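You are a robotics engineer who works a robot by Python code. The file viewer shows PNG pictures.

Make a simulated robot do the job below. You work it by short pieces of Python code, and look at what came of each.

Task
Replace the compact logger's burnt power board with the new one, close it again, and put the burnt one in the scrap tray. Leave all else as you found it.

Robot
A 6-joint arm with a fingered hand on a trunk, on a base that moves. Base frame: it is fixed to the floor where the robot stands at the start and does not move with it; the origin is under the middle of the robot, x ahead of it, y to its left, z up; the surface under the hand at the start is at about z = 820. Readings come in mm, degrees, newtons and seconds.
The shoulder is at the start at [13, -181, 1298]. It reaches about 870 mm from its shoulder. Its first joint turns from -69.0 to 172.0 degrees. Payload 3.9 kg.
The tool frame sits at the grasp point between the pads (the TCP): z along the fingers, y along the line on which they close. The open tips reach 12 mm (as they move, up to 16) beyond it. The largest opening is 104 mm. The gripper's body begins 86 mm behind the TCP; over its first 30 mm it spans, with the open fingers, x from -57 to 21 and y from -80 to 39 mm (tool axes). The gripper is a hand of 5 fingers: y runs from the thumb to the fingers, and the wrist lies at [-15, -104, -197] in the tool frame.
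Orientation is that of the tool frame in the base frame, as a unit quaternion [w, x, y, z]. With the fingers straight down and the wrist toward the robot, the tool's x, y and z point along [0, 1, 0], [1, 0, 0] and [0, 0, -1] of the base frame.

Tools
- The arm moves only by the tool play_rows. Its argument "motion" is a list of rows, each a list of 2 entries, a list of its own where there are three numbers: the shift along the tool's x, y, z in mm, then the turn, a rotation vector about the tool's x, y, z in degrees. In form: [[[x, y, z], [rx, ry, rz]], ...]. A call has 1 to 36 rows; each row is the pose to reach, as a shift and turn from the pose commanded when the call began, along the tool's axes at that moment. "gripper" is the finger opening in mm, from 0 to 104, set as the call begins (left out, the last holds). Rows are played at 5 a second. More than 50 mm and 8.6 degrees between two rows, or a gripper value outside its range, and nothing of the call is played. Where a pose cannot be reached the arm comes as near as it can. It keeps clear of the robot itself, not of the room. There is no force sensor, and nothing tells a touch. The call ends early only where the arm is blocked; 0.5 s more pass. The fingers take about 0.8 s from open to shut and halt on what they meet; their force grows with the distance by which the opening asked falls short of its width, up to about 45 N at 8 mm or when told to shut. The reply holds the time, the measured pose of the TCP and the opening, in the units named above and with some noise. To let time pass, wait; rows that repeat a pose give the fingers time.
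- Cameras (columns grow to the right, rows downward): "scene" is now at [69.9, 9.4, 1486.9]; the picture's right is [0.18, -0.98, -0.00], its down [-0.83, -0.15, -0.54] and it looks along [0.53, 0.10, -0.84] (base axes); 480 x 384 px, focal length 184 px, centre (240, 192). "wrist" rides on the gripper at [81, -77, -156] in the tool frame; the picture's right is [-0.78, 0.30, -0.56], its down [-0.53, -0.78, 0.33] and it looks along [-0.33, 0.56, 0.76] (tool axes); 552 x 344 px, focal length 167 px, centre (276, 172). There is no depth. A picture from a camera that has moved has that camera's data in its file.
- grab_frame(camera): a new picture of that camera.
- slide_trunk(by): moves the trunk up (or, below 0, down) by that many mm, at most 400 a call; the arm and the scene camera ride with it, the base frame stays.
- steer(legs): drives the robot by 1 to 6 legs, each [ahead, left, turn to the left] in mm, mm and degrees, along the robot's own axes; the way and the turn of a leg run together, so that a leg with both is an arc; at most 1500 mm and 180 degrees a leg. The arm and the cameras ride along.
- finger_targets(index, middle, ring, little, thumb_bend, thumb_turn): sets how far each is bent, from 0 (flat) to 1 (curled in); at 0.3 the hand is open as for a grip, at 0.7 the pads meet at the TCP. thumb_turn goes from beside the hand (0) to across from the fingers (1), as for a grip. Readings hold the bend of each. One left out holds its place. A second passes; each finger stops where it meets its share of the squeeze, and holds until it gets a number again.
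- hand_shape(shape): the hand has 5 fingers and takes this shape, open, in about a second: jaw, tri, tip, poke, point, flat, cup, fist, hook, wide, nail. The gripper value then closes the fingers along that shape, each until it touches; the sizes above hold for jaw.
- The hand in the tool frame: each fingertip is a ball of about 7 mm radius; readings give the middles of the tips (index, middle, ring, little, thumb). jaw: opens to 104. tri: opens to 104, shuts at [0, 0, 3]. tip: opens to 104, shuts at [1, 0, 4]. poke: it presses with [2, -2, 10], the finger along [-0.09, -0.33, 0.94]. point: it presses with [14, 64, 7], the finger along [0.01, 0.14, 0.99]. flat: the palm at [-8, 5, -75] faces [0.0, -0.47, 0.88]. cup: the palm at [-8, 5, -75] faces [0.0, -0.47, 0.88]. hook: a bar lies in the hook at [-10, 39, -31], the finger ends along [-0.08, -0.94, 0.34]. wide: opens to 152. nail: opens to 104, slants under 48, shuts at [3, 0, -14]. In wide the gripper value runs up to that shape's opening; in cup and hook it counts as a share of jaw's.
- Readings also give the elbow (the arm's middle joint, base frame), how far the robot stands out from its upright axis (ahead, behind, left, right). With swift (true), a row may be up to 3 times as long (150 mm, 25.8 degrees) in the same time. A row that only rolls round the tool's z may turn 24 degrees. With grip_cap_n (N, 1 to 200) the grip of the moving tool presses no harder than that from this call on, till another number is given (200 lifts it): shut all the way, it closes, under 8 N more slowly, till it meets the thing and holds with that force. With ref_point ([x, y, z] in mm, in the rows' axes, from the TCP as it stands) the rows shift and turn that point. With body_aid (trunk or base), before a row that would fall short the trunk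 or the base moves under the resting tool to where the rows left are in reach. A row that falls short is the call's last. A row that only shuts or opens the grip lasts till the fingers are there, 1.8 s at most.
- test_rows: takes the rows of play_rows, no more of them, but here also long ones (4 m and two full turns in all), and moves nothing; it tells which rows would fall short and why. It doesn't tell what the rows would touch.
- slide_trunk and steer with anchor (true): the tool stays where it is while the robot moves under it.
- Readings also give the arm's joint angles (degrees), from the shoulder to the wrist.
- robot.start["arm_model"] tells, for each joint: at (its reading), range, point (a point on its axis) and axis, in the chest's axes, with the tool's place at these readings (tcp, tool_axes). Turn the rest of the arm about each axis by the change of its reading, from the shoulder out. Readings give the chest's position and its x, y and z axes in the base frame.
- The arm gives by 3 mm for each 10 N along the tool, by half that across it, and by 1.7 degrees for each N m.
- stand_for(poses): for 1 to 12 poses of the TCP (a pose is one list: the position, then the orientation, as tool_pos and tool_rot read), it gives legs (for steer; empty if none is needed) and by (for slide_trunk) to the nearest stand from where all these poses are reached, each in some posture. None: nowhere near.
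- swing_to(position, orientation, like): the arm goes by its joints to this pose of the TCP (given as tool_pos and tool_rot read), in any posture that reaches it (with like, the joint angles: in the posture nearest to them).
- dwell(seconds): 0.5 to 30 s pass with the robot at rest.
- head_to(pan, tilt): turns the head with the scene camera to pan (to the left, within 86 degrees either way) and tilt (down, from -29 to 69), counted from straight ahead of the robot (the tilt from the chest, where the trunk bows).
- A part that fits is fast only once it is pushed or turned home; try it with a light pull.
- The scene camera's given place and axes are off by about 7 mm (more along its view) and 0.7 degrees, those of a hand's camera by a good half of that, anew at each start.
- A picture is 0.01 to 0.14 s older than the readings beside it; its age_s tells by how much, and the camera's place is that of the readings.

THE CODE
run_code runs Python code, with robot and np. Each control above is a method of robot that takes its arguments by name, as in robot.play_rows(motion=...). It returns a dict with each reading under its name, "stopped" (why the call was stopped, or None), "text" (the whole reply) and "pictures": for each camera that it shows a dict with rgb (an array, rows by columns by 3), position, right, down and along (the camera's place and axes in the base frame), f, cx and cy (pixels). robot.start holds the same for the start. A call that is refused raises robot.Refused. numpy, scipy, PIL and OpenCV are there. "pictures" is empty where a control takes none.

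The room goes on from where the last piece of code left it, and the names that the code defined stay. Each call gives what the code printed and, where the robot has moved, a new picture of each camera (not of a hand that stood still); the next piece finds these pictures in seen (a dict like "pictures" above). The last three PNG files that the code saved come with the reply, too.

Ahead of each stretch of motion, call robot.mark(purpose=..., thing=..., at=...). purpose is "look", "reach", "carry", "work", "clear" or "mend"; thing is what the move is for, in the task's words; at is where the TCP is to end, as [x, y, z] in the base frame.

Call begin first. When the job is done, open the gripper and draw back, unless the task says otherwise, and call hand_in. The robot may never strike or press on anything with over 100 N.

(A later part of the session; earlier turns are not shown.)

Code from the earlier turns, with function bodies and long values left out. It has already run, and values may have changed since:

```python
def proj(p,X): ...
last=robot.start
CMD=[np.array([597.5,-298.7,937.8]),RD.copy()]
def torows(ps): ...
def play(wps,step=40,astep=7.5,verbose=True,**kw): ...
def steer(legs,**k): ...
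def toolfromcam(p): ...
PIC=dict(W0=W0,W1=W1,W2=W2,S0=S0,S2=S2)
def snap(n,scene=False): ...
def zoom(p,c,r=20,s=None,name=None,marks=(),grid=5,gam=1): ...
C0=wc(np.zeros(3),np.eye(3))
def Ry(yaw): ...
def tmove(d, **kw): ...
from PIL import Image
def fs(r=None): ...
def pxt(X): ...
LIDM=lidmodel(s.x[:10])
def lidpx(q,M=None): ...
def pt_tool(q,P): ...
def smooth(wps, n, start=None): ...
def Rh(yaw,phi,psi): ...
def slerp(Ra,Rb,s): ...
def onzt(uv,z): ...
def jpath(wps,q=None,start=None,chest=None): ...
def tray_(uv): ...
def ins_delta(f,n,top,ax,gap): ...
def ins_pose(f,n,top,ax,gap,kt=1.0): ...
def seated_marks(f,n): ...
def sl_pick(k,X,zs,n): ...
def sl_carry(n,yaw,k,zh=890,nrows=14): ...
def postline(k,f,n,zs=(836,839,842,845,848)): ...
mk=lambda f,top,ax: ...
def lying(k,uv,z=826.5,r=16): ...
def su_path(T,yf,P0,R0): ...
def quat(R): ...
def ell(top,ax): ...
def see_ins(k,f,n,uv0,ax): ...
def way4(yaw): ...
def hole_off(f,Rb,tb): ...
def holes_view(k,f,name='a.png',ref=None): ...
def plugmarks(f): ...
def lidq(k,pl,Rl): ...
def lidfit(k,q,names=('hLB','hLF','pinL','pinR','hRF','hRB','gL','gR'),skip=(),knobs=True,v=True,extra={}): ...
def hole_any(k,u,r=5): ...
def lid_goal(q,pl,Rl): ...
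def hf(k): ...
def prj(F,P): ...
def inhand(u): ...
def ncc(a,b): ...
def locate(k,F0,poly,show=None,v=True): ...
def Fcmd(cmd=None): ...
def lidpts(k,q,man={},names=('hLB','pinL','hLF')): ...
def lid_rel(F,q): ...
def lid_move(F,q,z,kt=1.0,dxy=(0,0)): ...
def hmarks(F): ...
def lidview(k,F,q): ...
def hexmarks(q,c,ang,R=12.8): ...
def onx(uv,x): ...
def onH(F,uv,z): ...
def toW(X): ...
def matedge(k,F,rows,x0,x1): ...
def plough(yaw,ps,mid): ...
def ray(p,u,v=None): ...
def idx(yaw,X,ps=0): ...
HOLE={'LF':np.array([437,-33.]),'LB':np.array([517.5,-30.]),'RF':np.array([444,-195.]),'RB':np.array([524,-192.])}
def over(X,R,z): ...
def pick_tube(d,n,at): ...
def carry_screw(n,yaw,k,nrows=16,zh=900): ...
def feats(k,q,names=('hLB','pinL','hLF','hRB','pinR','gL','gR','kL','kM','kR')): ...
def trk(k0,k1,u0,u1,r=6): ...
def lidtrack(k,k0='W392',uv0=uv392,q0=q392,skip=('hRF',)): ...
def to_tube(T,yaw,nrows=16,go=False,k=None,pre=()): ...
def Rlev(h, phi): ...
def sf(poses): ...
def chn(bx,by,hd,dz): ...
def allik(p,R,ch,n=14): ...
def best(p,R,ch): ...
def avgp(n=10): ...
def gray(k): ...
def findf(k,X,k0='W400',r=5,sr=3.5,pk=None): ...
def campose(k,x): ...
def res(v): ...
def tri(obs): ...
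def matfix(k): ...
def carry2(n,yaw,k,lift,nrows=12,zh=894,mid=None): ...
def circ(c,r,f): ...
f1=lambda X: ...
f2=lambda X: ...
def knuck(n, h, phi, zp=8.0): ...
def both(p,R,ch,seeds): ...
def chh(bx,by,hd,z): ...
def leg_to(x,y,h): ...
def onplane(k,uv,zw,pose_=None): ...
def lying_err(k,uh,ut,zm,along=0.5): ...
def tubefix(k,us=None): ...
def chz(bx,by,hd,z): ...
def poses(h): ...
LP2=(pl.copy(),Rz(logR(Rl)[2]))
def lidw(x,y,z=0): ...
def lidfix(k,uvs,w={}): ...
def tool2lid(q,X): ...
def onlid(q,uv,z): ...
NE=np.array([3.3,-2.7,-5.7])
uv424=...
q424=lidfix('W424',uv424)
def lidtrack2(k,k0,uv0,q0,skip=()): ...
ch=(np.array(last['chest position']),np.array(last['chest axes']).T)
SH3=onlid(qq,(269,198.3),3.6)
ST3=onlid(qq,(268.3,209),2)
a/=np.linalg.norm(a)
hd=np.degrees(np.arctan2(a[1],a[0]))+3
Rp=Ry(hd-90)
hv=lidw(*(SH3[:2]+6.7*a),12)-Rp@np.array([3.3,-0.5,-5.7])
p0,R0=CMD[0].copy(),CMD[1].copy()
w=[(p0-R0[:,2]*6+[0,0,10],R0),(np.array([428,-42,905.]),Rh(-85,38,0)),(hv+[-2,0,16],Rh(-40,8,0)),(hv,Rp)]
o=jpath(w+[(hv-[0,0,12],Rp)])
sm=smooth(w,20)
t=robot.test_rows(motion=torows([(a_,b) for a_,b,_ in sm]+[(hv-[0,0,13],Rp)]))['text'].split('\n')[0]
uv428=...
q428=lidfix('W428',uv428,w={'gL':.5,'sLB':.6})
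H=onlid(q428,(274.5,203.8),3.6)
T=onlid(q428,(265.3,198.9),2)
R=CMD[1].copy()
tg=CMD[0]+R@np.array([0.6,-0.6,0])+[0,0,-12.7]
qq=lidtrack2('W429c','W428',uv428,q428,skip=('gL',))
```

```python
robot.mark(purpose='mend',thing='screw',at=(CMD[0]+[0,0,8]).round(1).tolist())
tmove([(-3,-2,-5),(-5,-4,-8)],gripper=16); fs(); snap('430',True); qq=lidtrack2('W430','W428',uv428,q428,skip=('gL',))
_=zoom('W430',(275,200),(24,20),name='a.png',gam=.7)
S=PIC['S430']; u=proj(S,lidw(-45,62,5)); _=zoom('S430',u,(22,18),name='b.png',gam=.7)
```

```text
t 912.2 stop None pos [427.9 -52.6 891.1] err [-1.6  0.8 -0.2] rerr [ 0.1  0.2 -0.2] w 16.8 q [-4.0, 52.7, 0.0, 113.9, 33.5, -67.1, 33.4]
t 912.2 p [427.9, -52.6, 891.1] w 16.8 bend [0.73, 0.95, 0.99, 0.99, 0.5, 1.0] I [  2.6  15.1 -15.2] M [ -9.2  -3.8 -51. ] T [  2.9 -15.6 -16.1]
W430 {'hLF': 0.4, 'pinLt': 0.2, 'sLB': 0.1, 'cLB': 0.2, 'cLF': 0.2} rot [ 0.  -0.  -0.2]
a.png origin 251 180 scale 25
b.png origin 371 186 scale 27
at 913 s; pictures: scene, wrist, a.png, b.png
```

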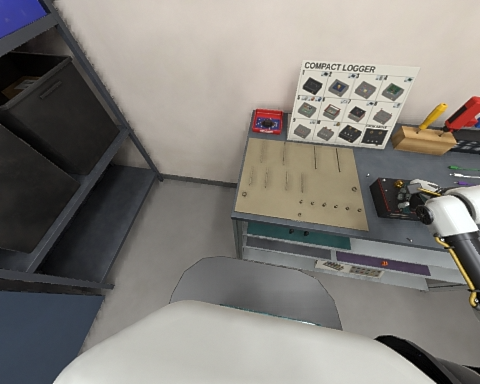

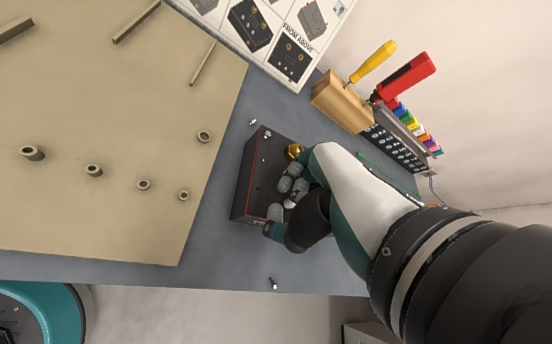

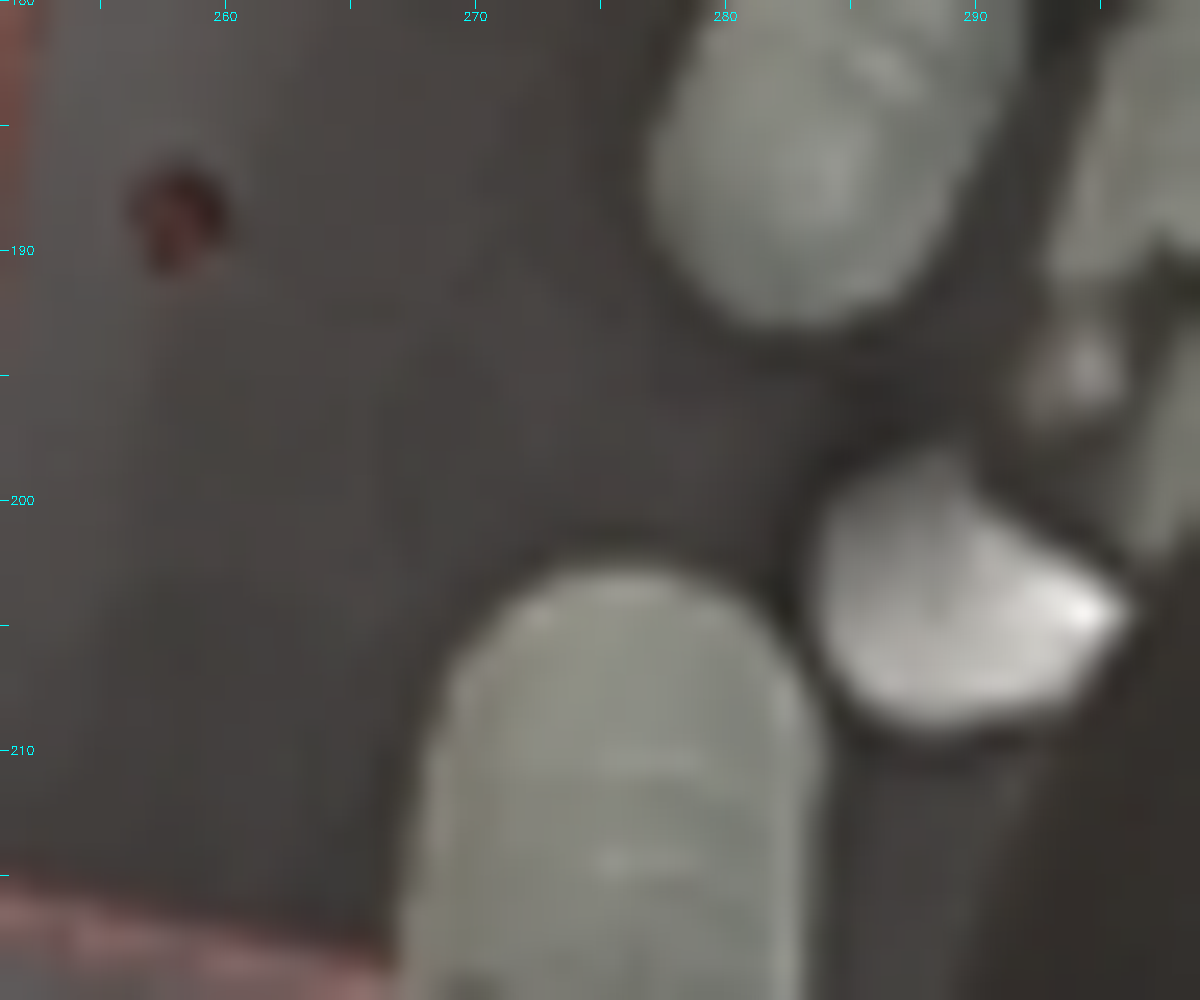

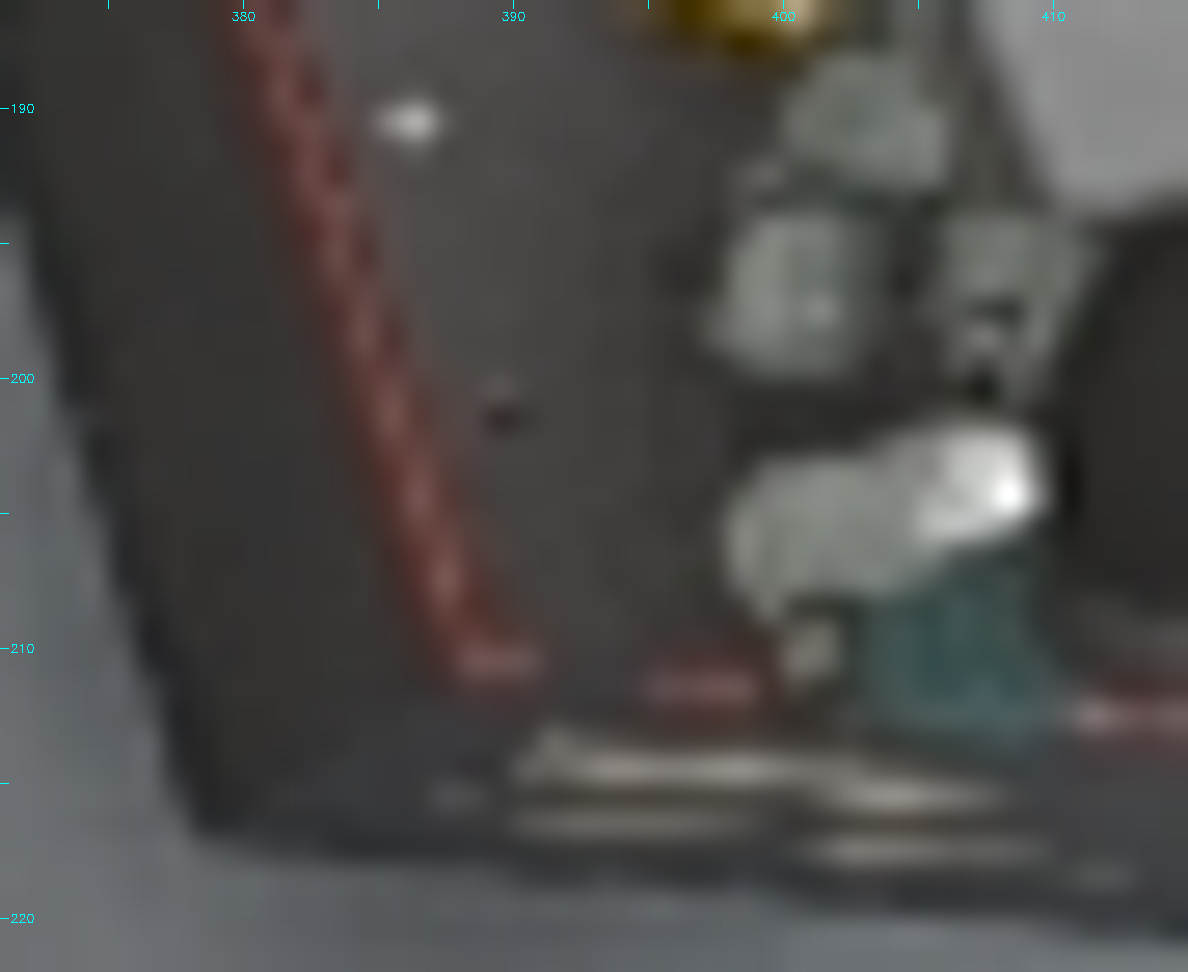

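```python
_=zoom('W430',(273,284),(20,16),name='a.png',gam=.9)
ps=toolfromcam(PIC['W430']); pt,Rt=ps
zb=(pt+Rt@qq[:3])[2]-62; print('bench z in this frame',zb)
for u in ((200,289.5),(273,292.3),(340,295)): print(onplane('W430',u,zb)[0].round(1))
_=zoom('W429c',(276,260),(60,50),name='b.png',gam=.9,grid=10)
```

```text
a.png origin 253 268 scale 31
bench z in this frame 817.6650997260878
[326.  -14.6 817.7]
[ 326.5 -114.3  817.7]
[ 326.9 -258.4  817.7]
b.png origin 216 210 scale 10
at 913 s; pictures: a.png, b.png
```

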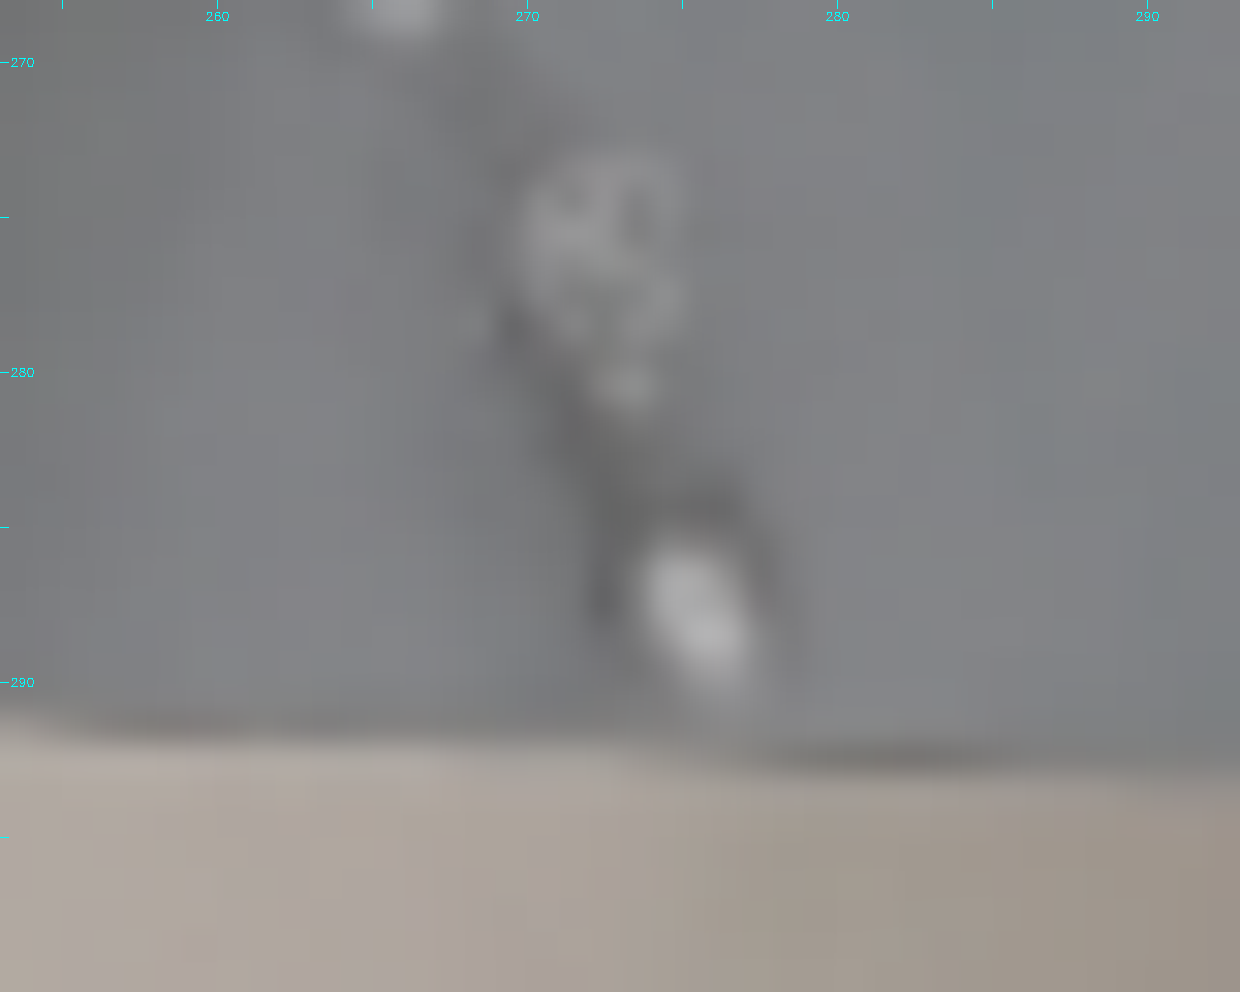

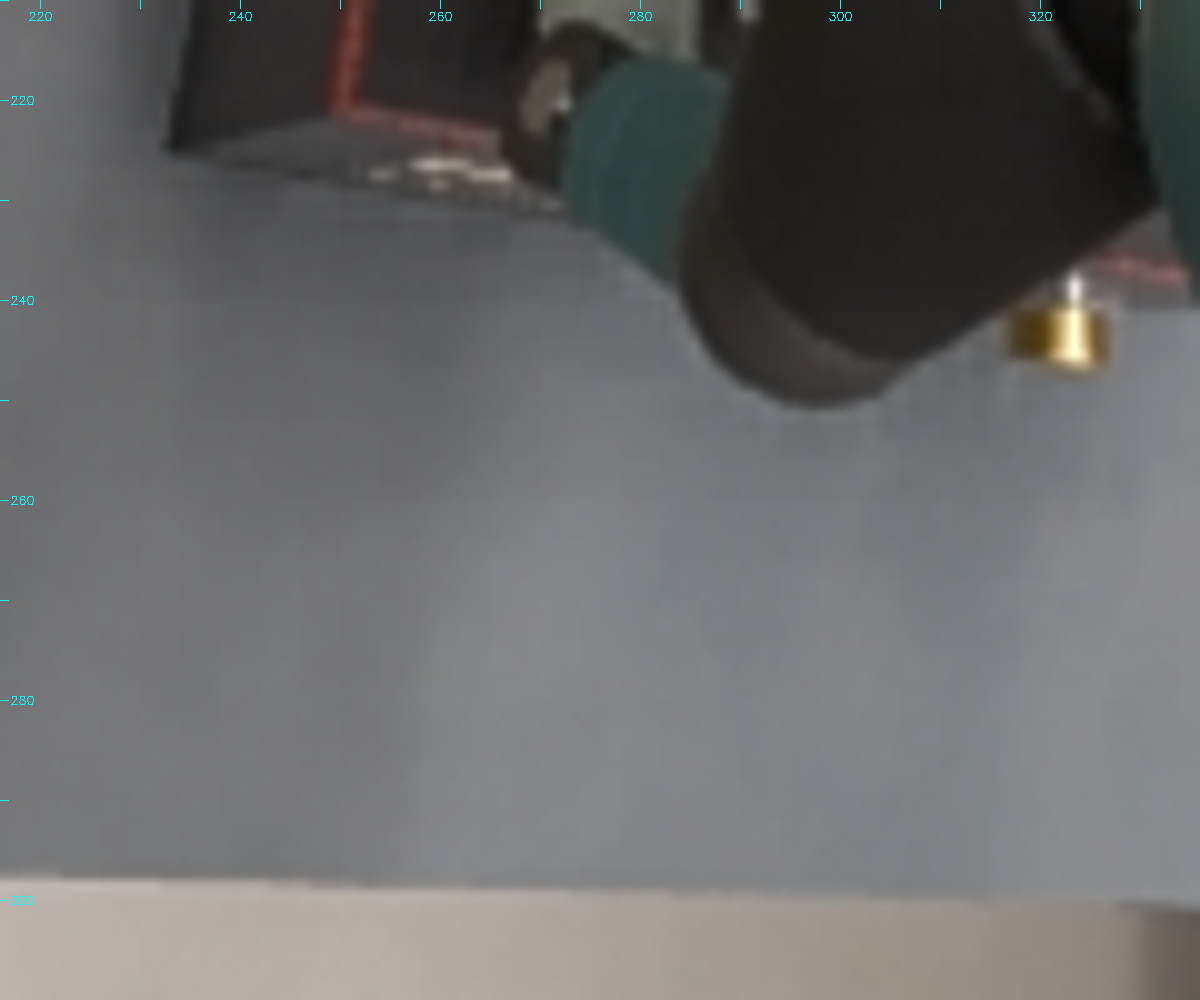

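```python
snap('431',True); print(last['clock'] if 'clock' in last else '', PIC['W431']['rd'].get('clock'))
_=zoom('W431',(273,284),(20,16),name='a.png',gam=.9)
_=zoom('W431',(276,172),(276,172),s=3,name='b.png',grid=20)
```

```text
912.2 None
a.png origin 253 268 scale 31
b.png origin 0 0 scale 3
at 913 s; pictures: a.png, b.png
```

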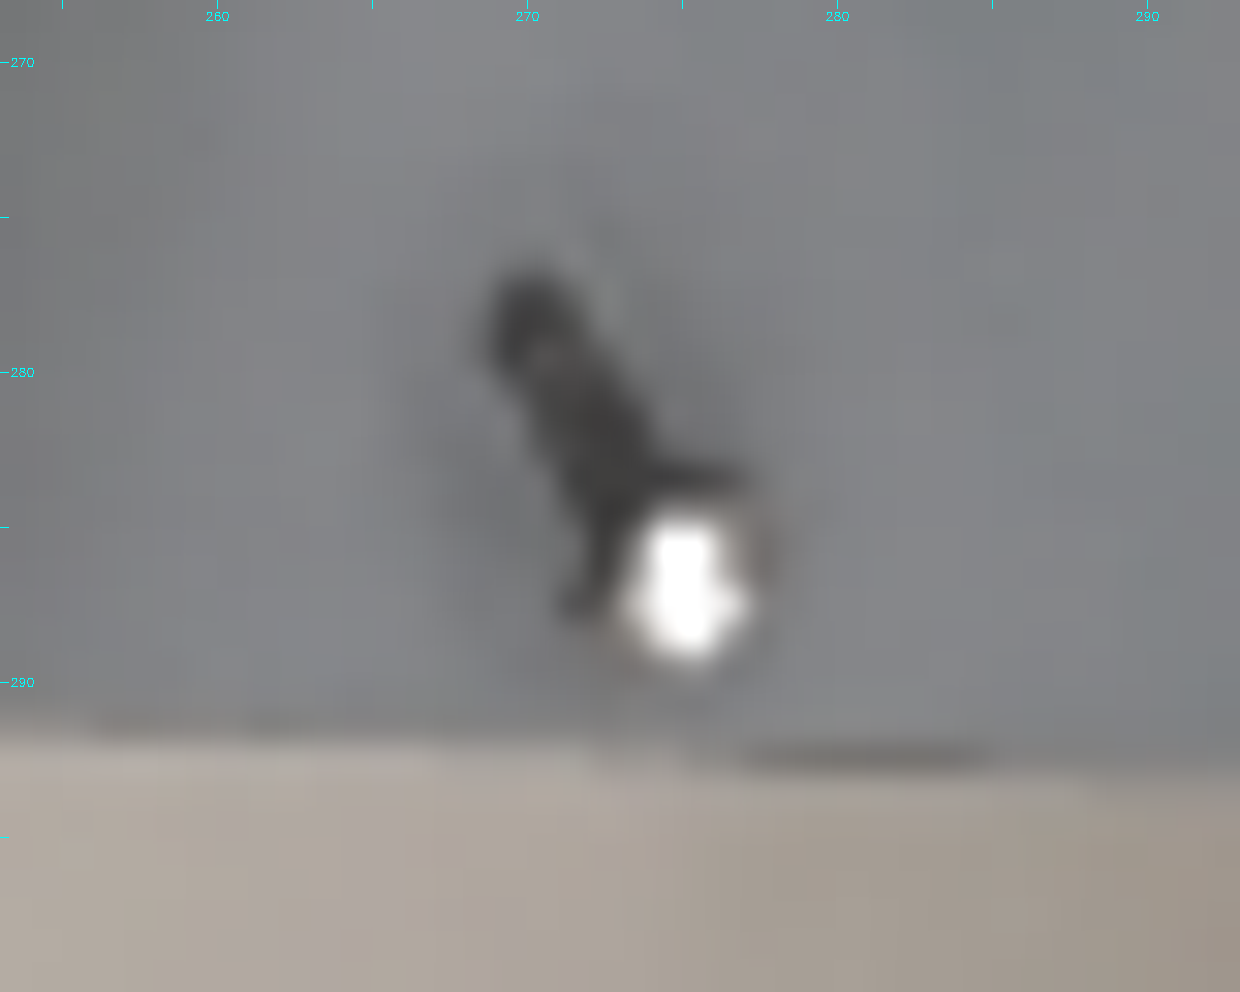

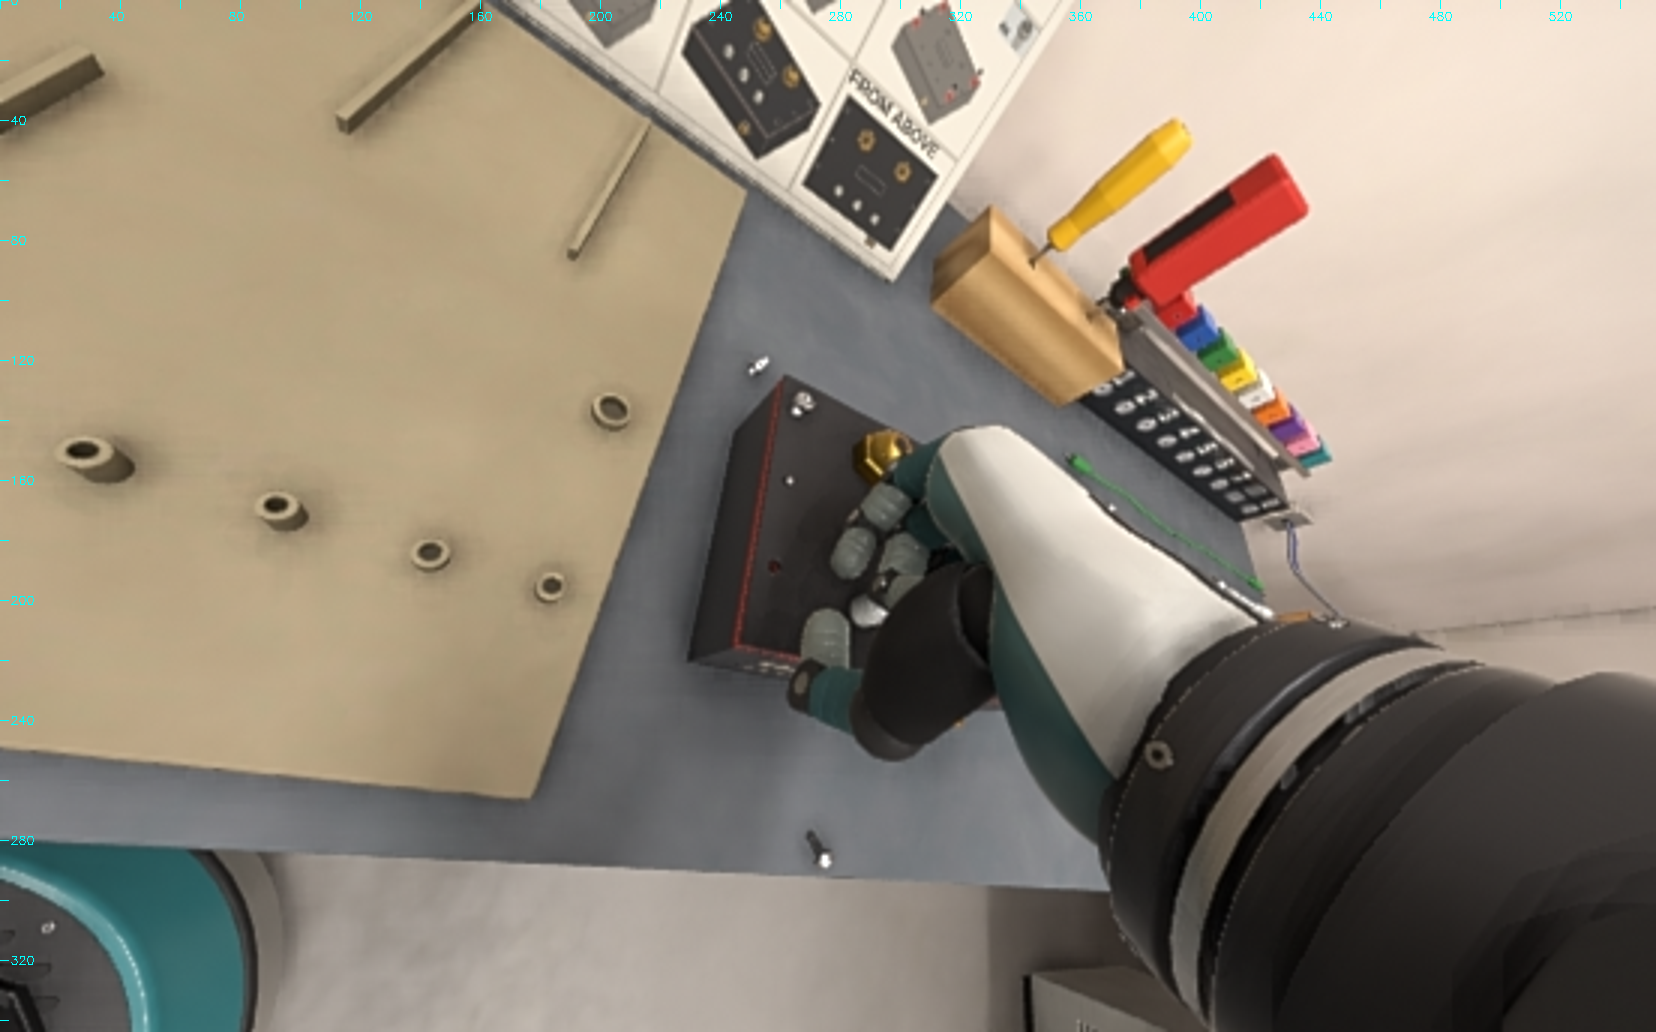

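```python
qq=lidtrack2('W431','W428',uv428,q428,skip=('gL',)); pt,Rt=toolfromcam(PIC['W431']); plw=pt+Rt@qq[:3]; print(plw, pt)
# bench height from the housing's bottom corner under cLF
cl=pt+Rt@pt_tool(qq,LIDM['cLF']); zs=np.arange(810,826,.1); e=[np.linalg.norm(onplane('W431',(229.7,220),z)[0][:2]-cl[:2]) for z in zs]; print(cl,zs[np.argmin(e)],min(e))
zb=818.3
Hc=onplane('W431',(274.7,286),zb+3.6)[0]; Tc=onplane('W431',(270.2,278.3),zb+2)[0]; hdc=np.degrees(np.arctan2(*(Tc-Hc)[1::-1])); print(Hc.round(1),Tc.round(1),np.linalg.norm(Tc-Hc).round(1),hdc.round(1),'edge',onplane('W431',(274,292.3),zb)[0].round(1))
for phi in (62,72):
    R=Rh(hdc-90,phi,0); p=np.r_[Hc[:2],824]-R@NE; print(phi,p.round(1),sf([(p,R),(p-R[:,2]*20+[0,0,15],R)]))
    for b in [(-15,387,0,1245),(-130,300,0,1204),(-130,200,0,1204),(-200,250,0,1204),(-200,150,0,1204),(-130,300,0,1100)]:
        print('   ',b,both(p,R,chz(*b),([3,18,0,105,-42,-85,139],[-10,30,0,100,-20,-60,120])))
```

```text
W431 {'hLF': 0.3, 'pinLt': 0.2, 'sLB': 0.1, 'cLB': 0.2, 'cLF': 0.1} rot [-0.  -0.  -0.3]
[ 475.45 -112.88  879.89] [426.81 -52.61 890.99]
[406.45 -26.56 879.84] 823.000000000003 0.15048198633983306
[ 334.5 -113.2  821.9] [ 343.  -105.3  820.3] 11.7 43.2 edge [ 326.7 -115.7  818.3]
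62 [ 338.9 -112.8  818.4] legs: [] | by: 0.0
    (-15, 387, 0, 1245) (23, [-43, 63, 94, 65, 21, 69], 36)
    (-130, 300, 0, 1204) (46, [-19, 45, 98, 14, -6, 103], 36)
    (-130, 200, 0, 1204) (34, [-17, 28, 110, 9, -20, 92], 36)
    (-200, 250, 0, 1204) (47, [-3, 32, 97, 29, -22, 75], 36)
    (-200, 150, 0, 1204) (37, [-2, 14, 104, 13, -30, 74], 36)
    (-130, 300, 0, 1100) None
72 [ 339.6 -112.2  819.1] legs: [[0.0, -75.0, 0.0]] | by: 0.0
    (-15, 387, 0, 1245) (33, [-33, 50, 80, 25, 30, 103], 33)
    (-130, 300, 0, 1204) (49, [-17, 41, 89, 3, 8, 116], 33)
    (-130, 200, 0, 1204) (39, [-17, 27, 105, 11, -7, 94], 33)
    (-200, 250, 0, 1204) (49, [-4, 32, 95, 44, -11, 67], 33)
    (-200, 150, 0, 1204) (37, [-4, 14, 101, 21, -18, 72], 33)
    (-130, 300, 0, 1100) None
at 913 s; pictures: scene, wrist
```

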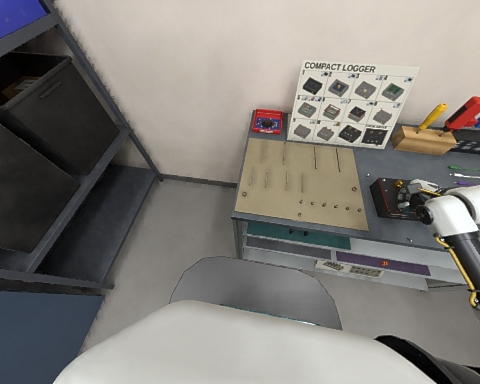

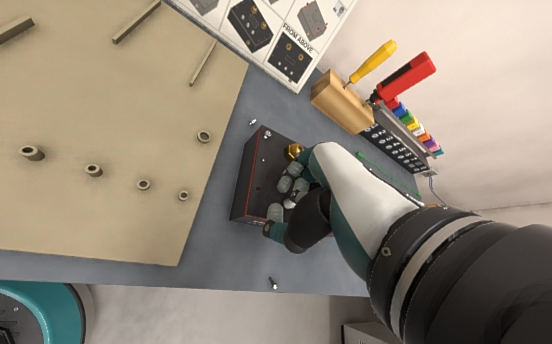

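```python
Rg=Rh(hdc-90,53,0); pg=np.r_[Hc[:2],824]-Rg@NE
Ri=Rh(-47,-25,0); pi_=np.r_[HOLE['LF'],890]-Ri@NE
Rb=Ry(68); pb=np.array([590,-24,820])-Rb@NE
for b in [(-15,200,0,1245),(-60,250,0,1245),(-60,180,0,1245),(-100,250,0,1245),(-100,180,0,1245),(-150,220,0,1245),(-150,160,0,1245)]:
    ch=chz(*b); print(b,'grip',both(pg,Rg,ch,([-15,25,0,105,10,-30,90],)),'LF',both(pi_,Ri,ch,([30,5,0,90,-30,-100,30],)),'B',both(pb,Rb,ch,([50,20,0,50,50,-90,-70],)))
```

```text
(-15, 200, 0, 1245) grip (28, [-38, 35, 110, -32, -12, 132], 40) LF (5, [21, -18, 91, -60, -95, 29], 71) B (30, [50, 10, 46, 42, -85, -75], 31)
(-60, 250, 0, 1245) grip (36, [-30, 40, 104, -12, -12, 117], 40) LF (14, [28, -9, 82, -51, -95, 31], 71) B None
(-60, 180, 0, 1245) grip (30, [-27, 24, 114, -1, -24, 90], 40) LF (5, [28, -18, 79, -60, -95, 34], 71) B None
(-100, 250, 0, 1245) grip (40, [-21, 35, 104, 9, -19, 92], 40) LF (15, [35, -8, 71, -49, -93, 34], 71) B None
(-100, 180, 0, 1245) grip (33, [-19, 21, 111, 6, -28, 82], 40) LF (7, [35, -16, 68, -57, -94, 38], 71) B None
(-150, 220, 0, 1245) grip (42, [-10, 26, 102, 15, -28, 77], 40) LF (13, [45, -10, 53, -50, -89, 42], 71) B None
(-150, 160, 0, 1245) grip (37, [-9, 14, 106, 8, -33, 73], 40) LF (7, [46, -16, 50, -55, -91, 47], 71) B None
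at 913 s; pictures: none, as the robot has not moved
```

```python
ch=chz(-115,205,0,1245)
for yw in (0,25,45):
    Ri=Rh(yw,-25,0); print(yw,both(np.r_[HOLE['LF'],890]-Ri@NE,Ri,ch,([30,15,0,90,10,-90,0],)))
hvg=pg-Rg[:,2]*16+[0,0,6]; l=leg_to(-115,205,0); print(l,hvg)
pre=np.array([hvg[0]-l[0]-2,hvg[1]-l[1]-2,925.]); Rpre=Rh(-40,35,0)
w=[(CMD[0]+[0,8,22],slerp(CMD[1],Rpre,.1)),(pre,Rpre)]
sm=smooth(w,10); t=robot.test_rows(motion=torows([(a_,b) for a_,b,_ in sm]))['text'].split('\n')[0]; print(t,[x[1] for x in jpath(w)[::3]])
if t.startswith('every'):
    robot.mark(purpose='mend',thing='screw',at=pg.round(1).tolist())
    play(sm,astep=8.4,gripper=15); steer([l]); snap('432',True)
    w=[(hvg+[-3,-3,35],Rh(hdc-90+2,48,0)),(hvg,Rg)]; print([(x[1],x[2]) for x in jpath(w+[(pg,Rg)])[::2]])
    X=pxt((np.r_[Hc]-toolfromcam(PIC['W432'])[0])@toolfromcam(PIC['W432'])[1])[0]; print(X)
    _=zoom('W432',(276,172),(276,172),s=3,name='a.png',grid=20,marks=[X])
```

```text
0 (13, [24, -10, 92, -31, -75, -11], 71)
25 (20, [21, -3, 101, -6, -76, -35], 71)
45 (28, [21, 5, 103, 16, -80, -50], 71)
[-99.56304379431532, -182.64865263782062, 0.4] [ 328.92 -122.18  833.56]
every row is in reach [[-5, 58, 116, 37, -65, 41], [-12, 59, 122, 32, -58, 64], [-14, 51, 127, 23, -58, 80]]
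t 915.8 stop None pos [426.3  58.  924.3] err [-0.2 -0.5 -0.7] rerr [-0.   0.1 -0. ] w 15.0 q [-14.5, 45.4, 0.0, 128.7, 18.4, -59.3, 83.3]
None [-110.0, 206.6, 0.1] [328.3, -116.5, 923.8] [-0.127, 0.864, 0.405, 0.271] [478.0, 291.0, 292.0, 499.0] [-133.5, 203.6, 1245.1]
[([-18, 44, 125, 16, -50, 86], (128, 'bench', 13)), ([-21, 38, 117, 10, -35, 91], (88, 'bench', 13)), ([-20, 30, 110, 8, -26, 89], (57, 'bench', 13))]
[269.65 224.78]
a.png origin 0 0 scale 3
at 918 s; pictures: scene, wrist, a.png
```

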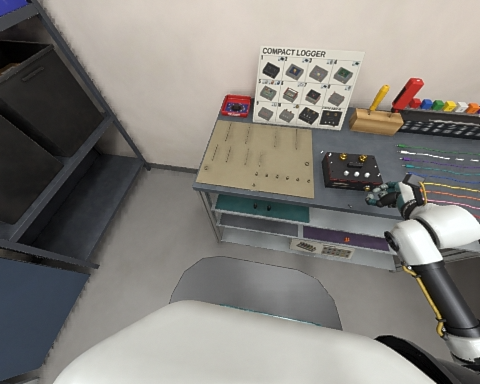

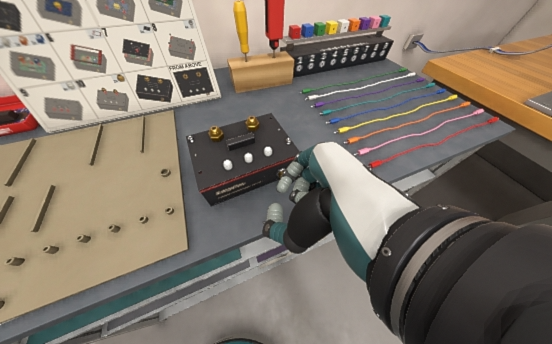

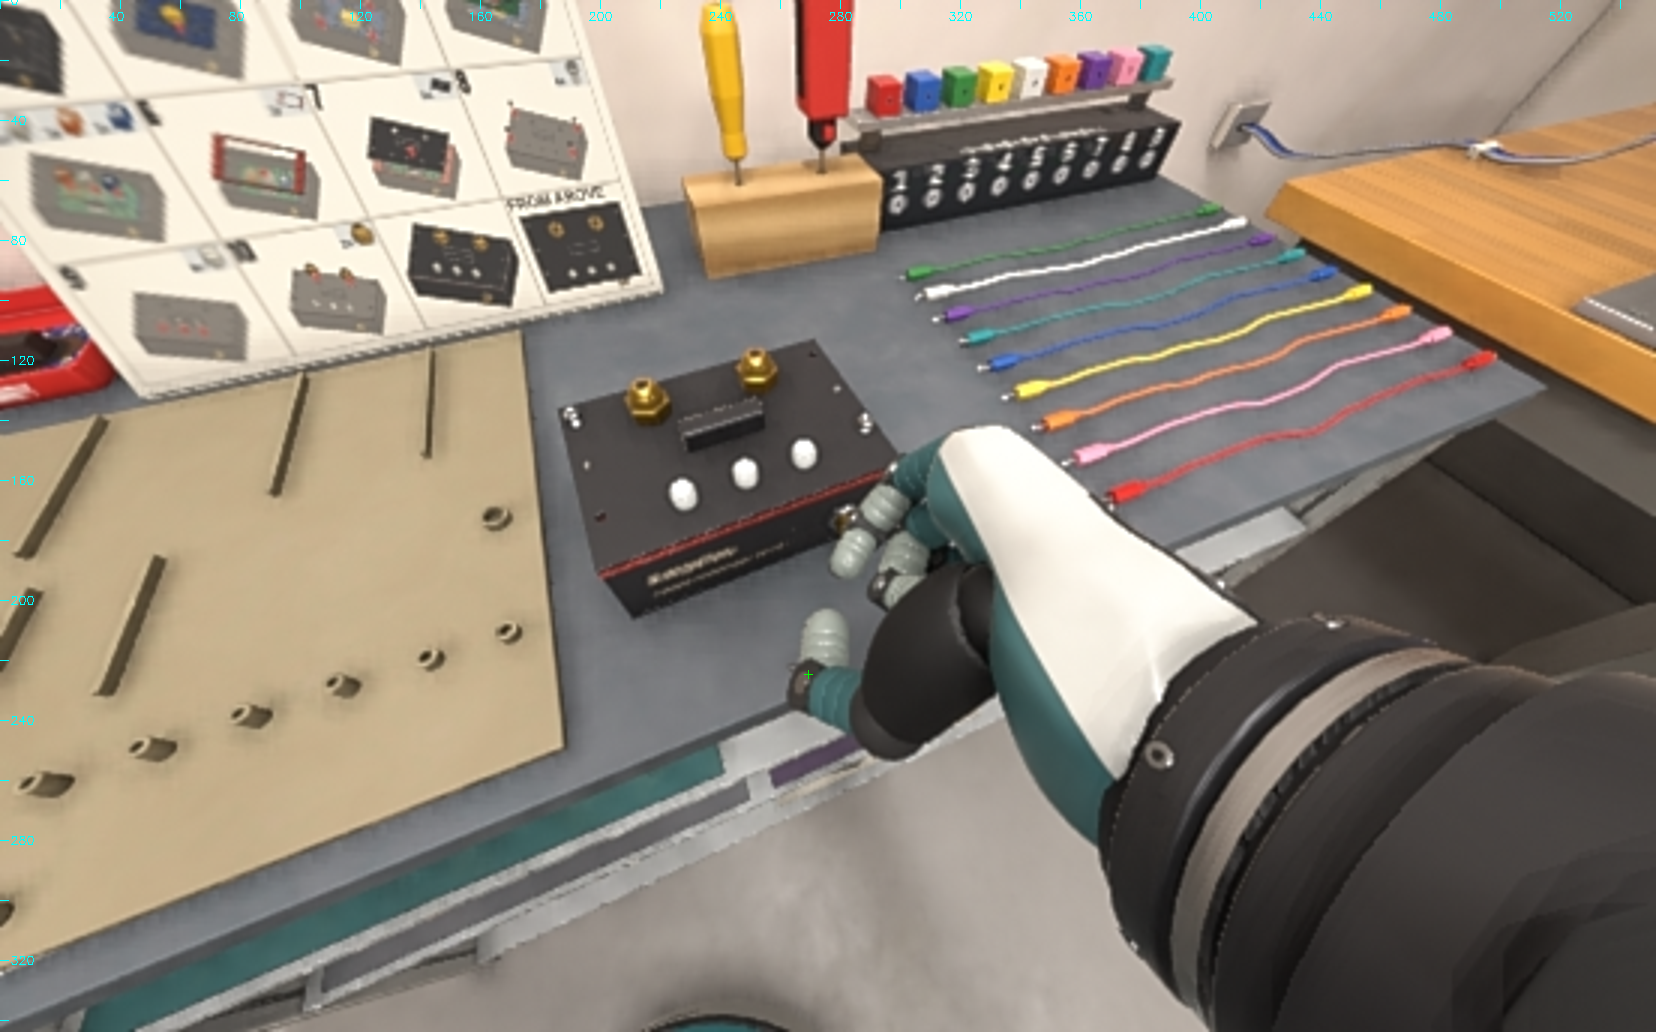

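```python
sm=smooth(w,9); t=robot.test_rows(motion=torows([(a_,b) for a_,b,_ in sm]+[(pg,Rg)]))['text'].split('\n')[0]; print(t)
if t.startswith('every'):
    play(sm,astep=8.4); fs(); snap('433',True)
    qq=lidq('W433',*LP2); U=lidpx(qq); pt,Rt=toolfromcam(PIC['W433'])
    _=zoom('W433',(225,155),(80,70),name='a.png',grid=10,marks=[U[n] for n in U],gam=.8)
    _=zoom('W433',(268,202),(16,14),name='b.png',marks=[pxt((X-pt)@Rt)[0] for X in (Hc,Tc)],gam=.9)
```

```text
every row is in reach
t 920.6 stop None pos [ 328.4 -120.9  833.5] err [-0.5  1.3 -0.1] rerr [ 0.3 -0.1 -0.2] w 15.0 q [-20.2, 29.9, 0.0, 110.6, 6.9, -26.6, 89.3]
t 920.6 p [328.4, -120.9, 833.5] w 15.0 bend [0.73, 0.93, 0.95, 0.96, 0.5, 1.0] I [  2.4  15.6 -13.3] M [ -8.3  -4.2 -46.1] T [  3.6 -15.9 -14.8]
a.png origin 145 85 scale 7
b.png origin 252 188 scale 35
at 921 s; pictures: scene, wrist, a.png, b.png
```

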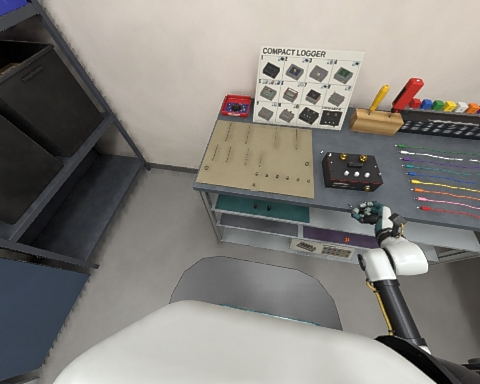

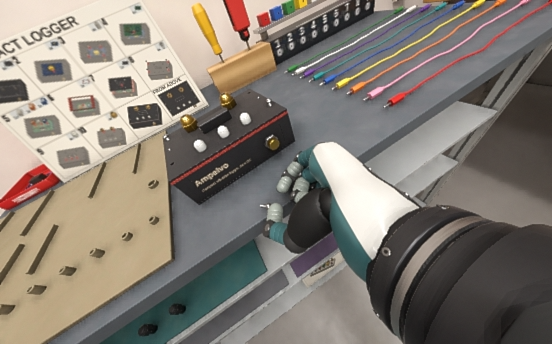

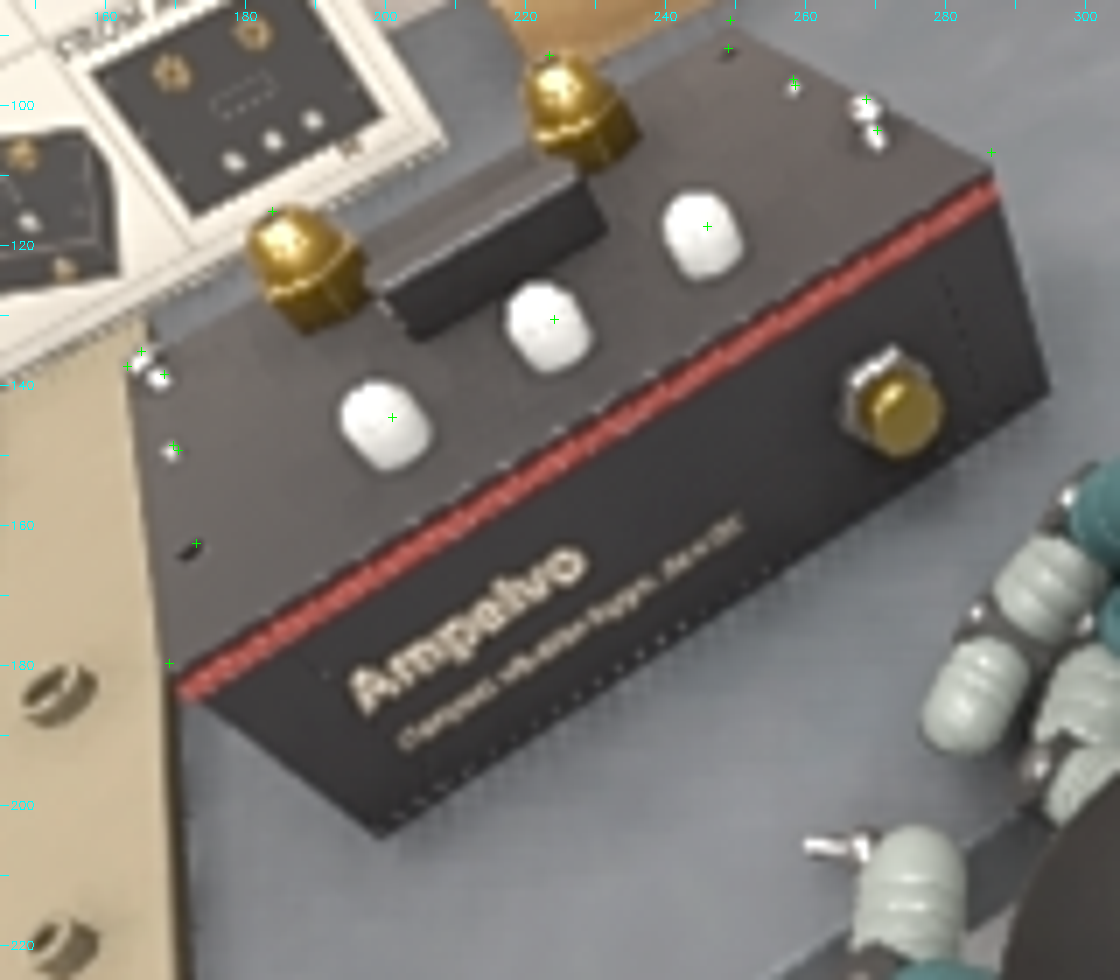

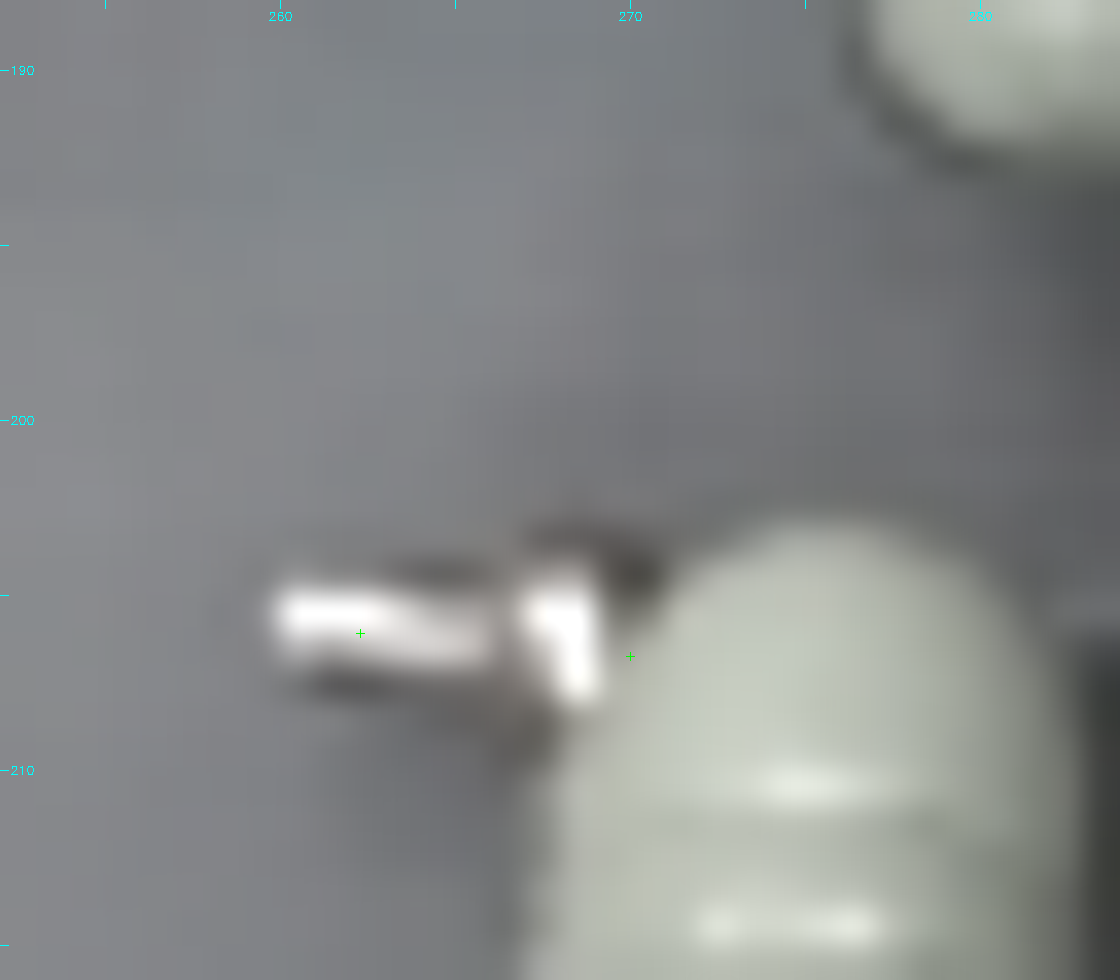

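```python
uv433={'hLF':(172,163.7),'pinLt':(169.5,149.3),'hRB':(249,92.5),'pinRt':(258.2,97.2),'cRF':(286.3,109),'cLF':(169,181.7),'cRB':(249.5,89),'kL':(200,145.5),'kM':(223.3,131.7),'kR':(245.3,118.7),'sRF':(268.5,100.3)}
q433=lidfix('W433',uv433); q431=lidtrack2('W431','W428',uv428,q428,skip=('gL',))
def tril(obs):
    A=np.zeros((3,3)); b=np.zeros(3)
    for q,u in obs:
        o=tool2lid(q,C0['position']); d=tool2lid(q,onzt(u,0))-o; d/=np.linalg.norm(d); M=np.eye(3)-np.outer(d,d); A+=M; b+=M@o
    X=np.linalg.solve(A,b); return X,[np.round(pxt(pt_tool(q,X))[0]-u,1).tolist() for q,u in obs]
print('bottom LF',tril([(q431,(229.7,220)),(q433,(199.3,204.8))]))
for u,c in (((199.3,204.8),'cLF'),((295,141),'cRF')):
    zs=np.arange(-66,-54,.1); e=[np.linalg.norm(onlid(q433,u,z)[:2]-LIDM[c][:2]) for z in zs]; print(c,zs[np.argmin(e)].round(1),min(e).round(1))
print('head',tril([(q431,(274.7,286)),(q433,(268.9,206.3))])); print('tip',tril([(q431,(270.2,278.3)),(q433,(260.8,206))]))
for zb_ in (-60,-61,-62,-63):
    H=onlid(q433,(268.9,206.3),zb_+3.6); T=onlid(q433,(260.8,206),zb_+2); print(zb_,H.round(1),pt_tool(q433,H).round(1),pt_tool(q433,T).round(1),np.linalg.norm(H-T).round(1))
print('nail',tool2lid(q433,NE).round(1), 'world',(toolfromcam(PIC['W433'])[0]+toolfromcam(PIC['W433'])[1]@NE).round(1))
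```

```text
W433 {'hLF': 0.5, 'pinLt': 0.2, 'hRB': 0.1, 'pinRt': 0.1, 'cRF': 0.6, 'cLF': 0.6, 'cRB': 0.6, 'kL': 0.7, 'kM': 0.5, 'kR': 0.4, 'sRF': 0.2} rot [ 0.2 -0.5 -0.1]
W431 {'hLF': 0.3, 'pinLt': 0.2, 'sLB': 0.1, 'cLB': 0.2, 'cLF': 0.1} rot [-0.  -0.  -0.3]
bottom LF (array([-64.58,  88.92, -60.05]), [[-0.3, 0.2], [0.1, -0.3]])
cLF -60.5 0.2
cRF -60.0 0.1
head (array([-140.85,    6.52,  -58.17]), [[-0.0, 0.0], [0.0, -0.0]])
tip (array([-132.08,   14.54,  -59.44]), [[-0.2, 0.1], [0.0, -0.2]])
-60 [-142.1    6.5  -56.4] [-1.9 -2.9 14.1] [ 4.  -3.5 24.6] 12.0
-61 [-141.4    6.5  -57.4] [-2.4 -2.5 15.2] [ 3.6 -3.1 25.7] 12.1
-62 [-140.7    6.5  -58.4] [-2.9 -2.  16.2] [ 3.1 -2.6 26.7] 12.1
-63 [-140.     6.5  -59.4] [-3.3 -1.6 17.2] [ 2.6 -2.2 27.8] 12.2
nail [-151.6   -1.9  -40.3] world [ 325.4 -121.2  839.9]
at 921 s; pictures: none, as the robot has not moved
```

```python
def screw_marks(Ht,Tt):
    a=(Tt-Ht)/np.linalg.norm(Tt-Ht); e1=np.cross(a,[0,1,0.1]); e1/=np.linalg.norm(e1); e2=np.cross(a,e1); t=np.linspace(0,2*np.pi,32); ring=np.outer(np.cos(t),e1)+np.outer(np.sin(t),e2)
    return [pxt(Ht+a*s+r*ring) for s,r in ((1.5,3.6),(-1.5,3.0),(13.5,2.0))]
H=np.array([-141.2,6.2,-58.1]); T=np.array([-131.4,15.2,-59.7])
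Image.fromarray(np.hstack([zoom(k,c,(11,11),s=30,gam=.9,marks=screw_marks(pt_tool(q,H),pt_tool(q,T))) for k,q,c in (('W431',q431,(273,283)),('W433',q433,(266,206)))])).save('a.png')
print(pt_tool(q433,H).round(1),pt_tool(q433,T).round(1))
```

```text
[-3.  -2.1 15.5] [ 3.8 -2.6 27.1]
at 921 s; pictures: a.png
```

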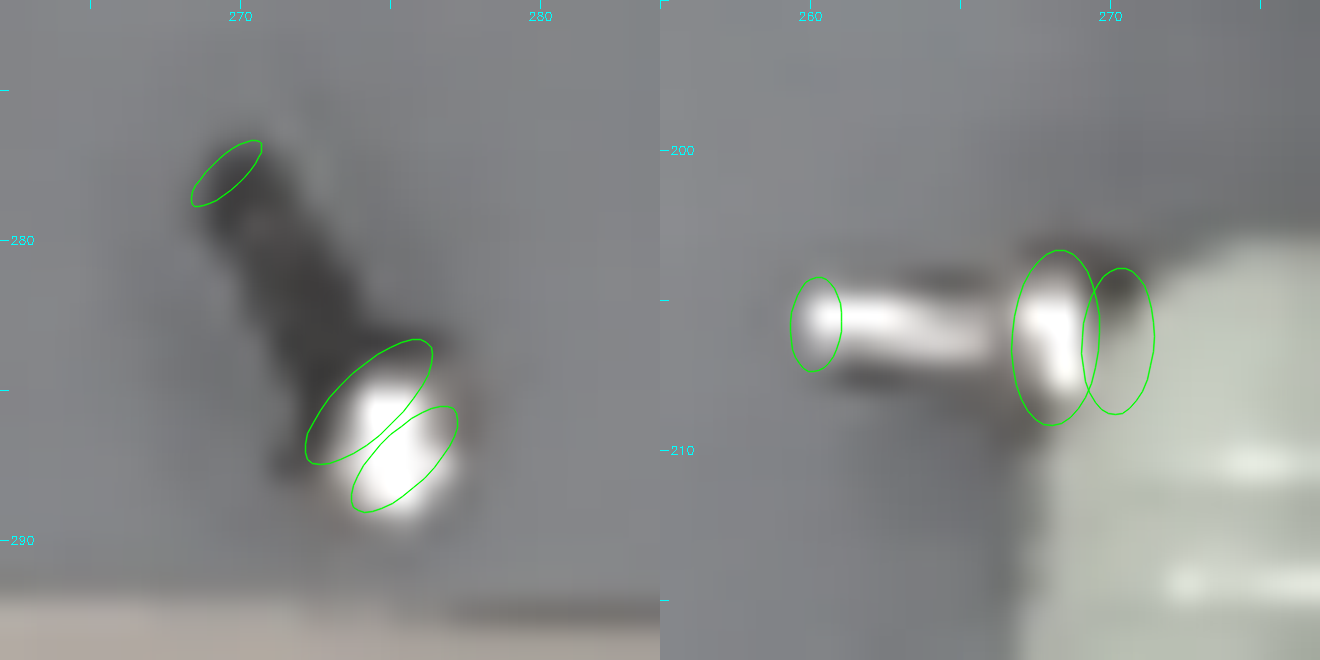

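```python
HA,TA=H.copy(),T.copy(); TGT=np.array([1.5,0.5,-5.6]); d=pt_tool(q433,HA)-TGT; print(d)
tmove([d*[.5,.6,.3],d*[.9,1,.65],d-[0,0,3.5],d-[0,0,3]]); fs(); snap('434')
q434=lidtrack2('W434','W433',uv433,q433); print('head',pt_tool(q434,HA).round(1),'index',tool2lid(q434,[2,16,-11.3]).round(1),'PIP',tool2lid(q434,[-10,23,-30]).round(1))
_=zoom('W434',(271,201),(13,11),name='b.png',marks=screw_marks(pt_tool(q434,HA),pt_tool(q434,TA)),gam=1.)
```

```text
[-4.47 -2.59 21.12]
t 921.9 stop None pos [ 335.  -111.   819.5] err [-0.7  1.2  0.4] rerr [ 0.1 -0.  -0.4] w 14.9 q [-17.9, 25.6, 0.0, 108.3, 7.7, -26.8, 84.1]
t 921.9 p [335.0, -111.0, 819.5] w 14.9 bend [0.73, 0.93, 0.95, 0.96, 0.5, 1.0] I [  2.4  15.6 -13.3] M [ -8.3  -4.2 -46.1] T [  3.6 -15.9 -14.8]
W434 {'hLF': 0.3, 'pinLt': 0.3, 'hRB': 0.3, 'pinRt': 0.1, 'cRF': 0.1, 'cLF': 0.3, 'kL': 0.3, 'kM': 0.3, 'kR': 0.3, 'sRF': 0.1} rot [ 0.2 -0.3 -0. ]
head [ 2.2  0.6 -1.8] index [-137.2  -10.5  -52.6] PIP [-149.7  -30.1  -50.8]
b.png origin 258 190 scale 45
at 922 s; pictures: scene, wrist, b.png
```

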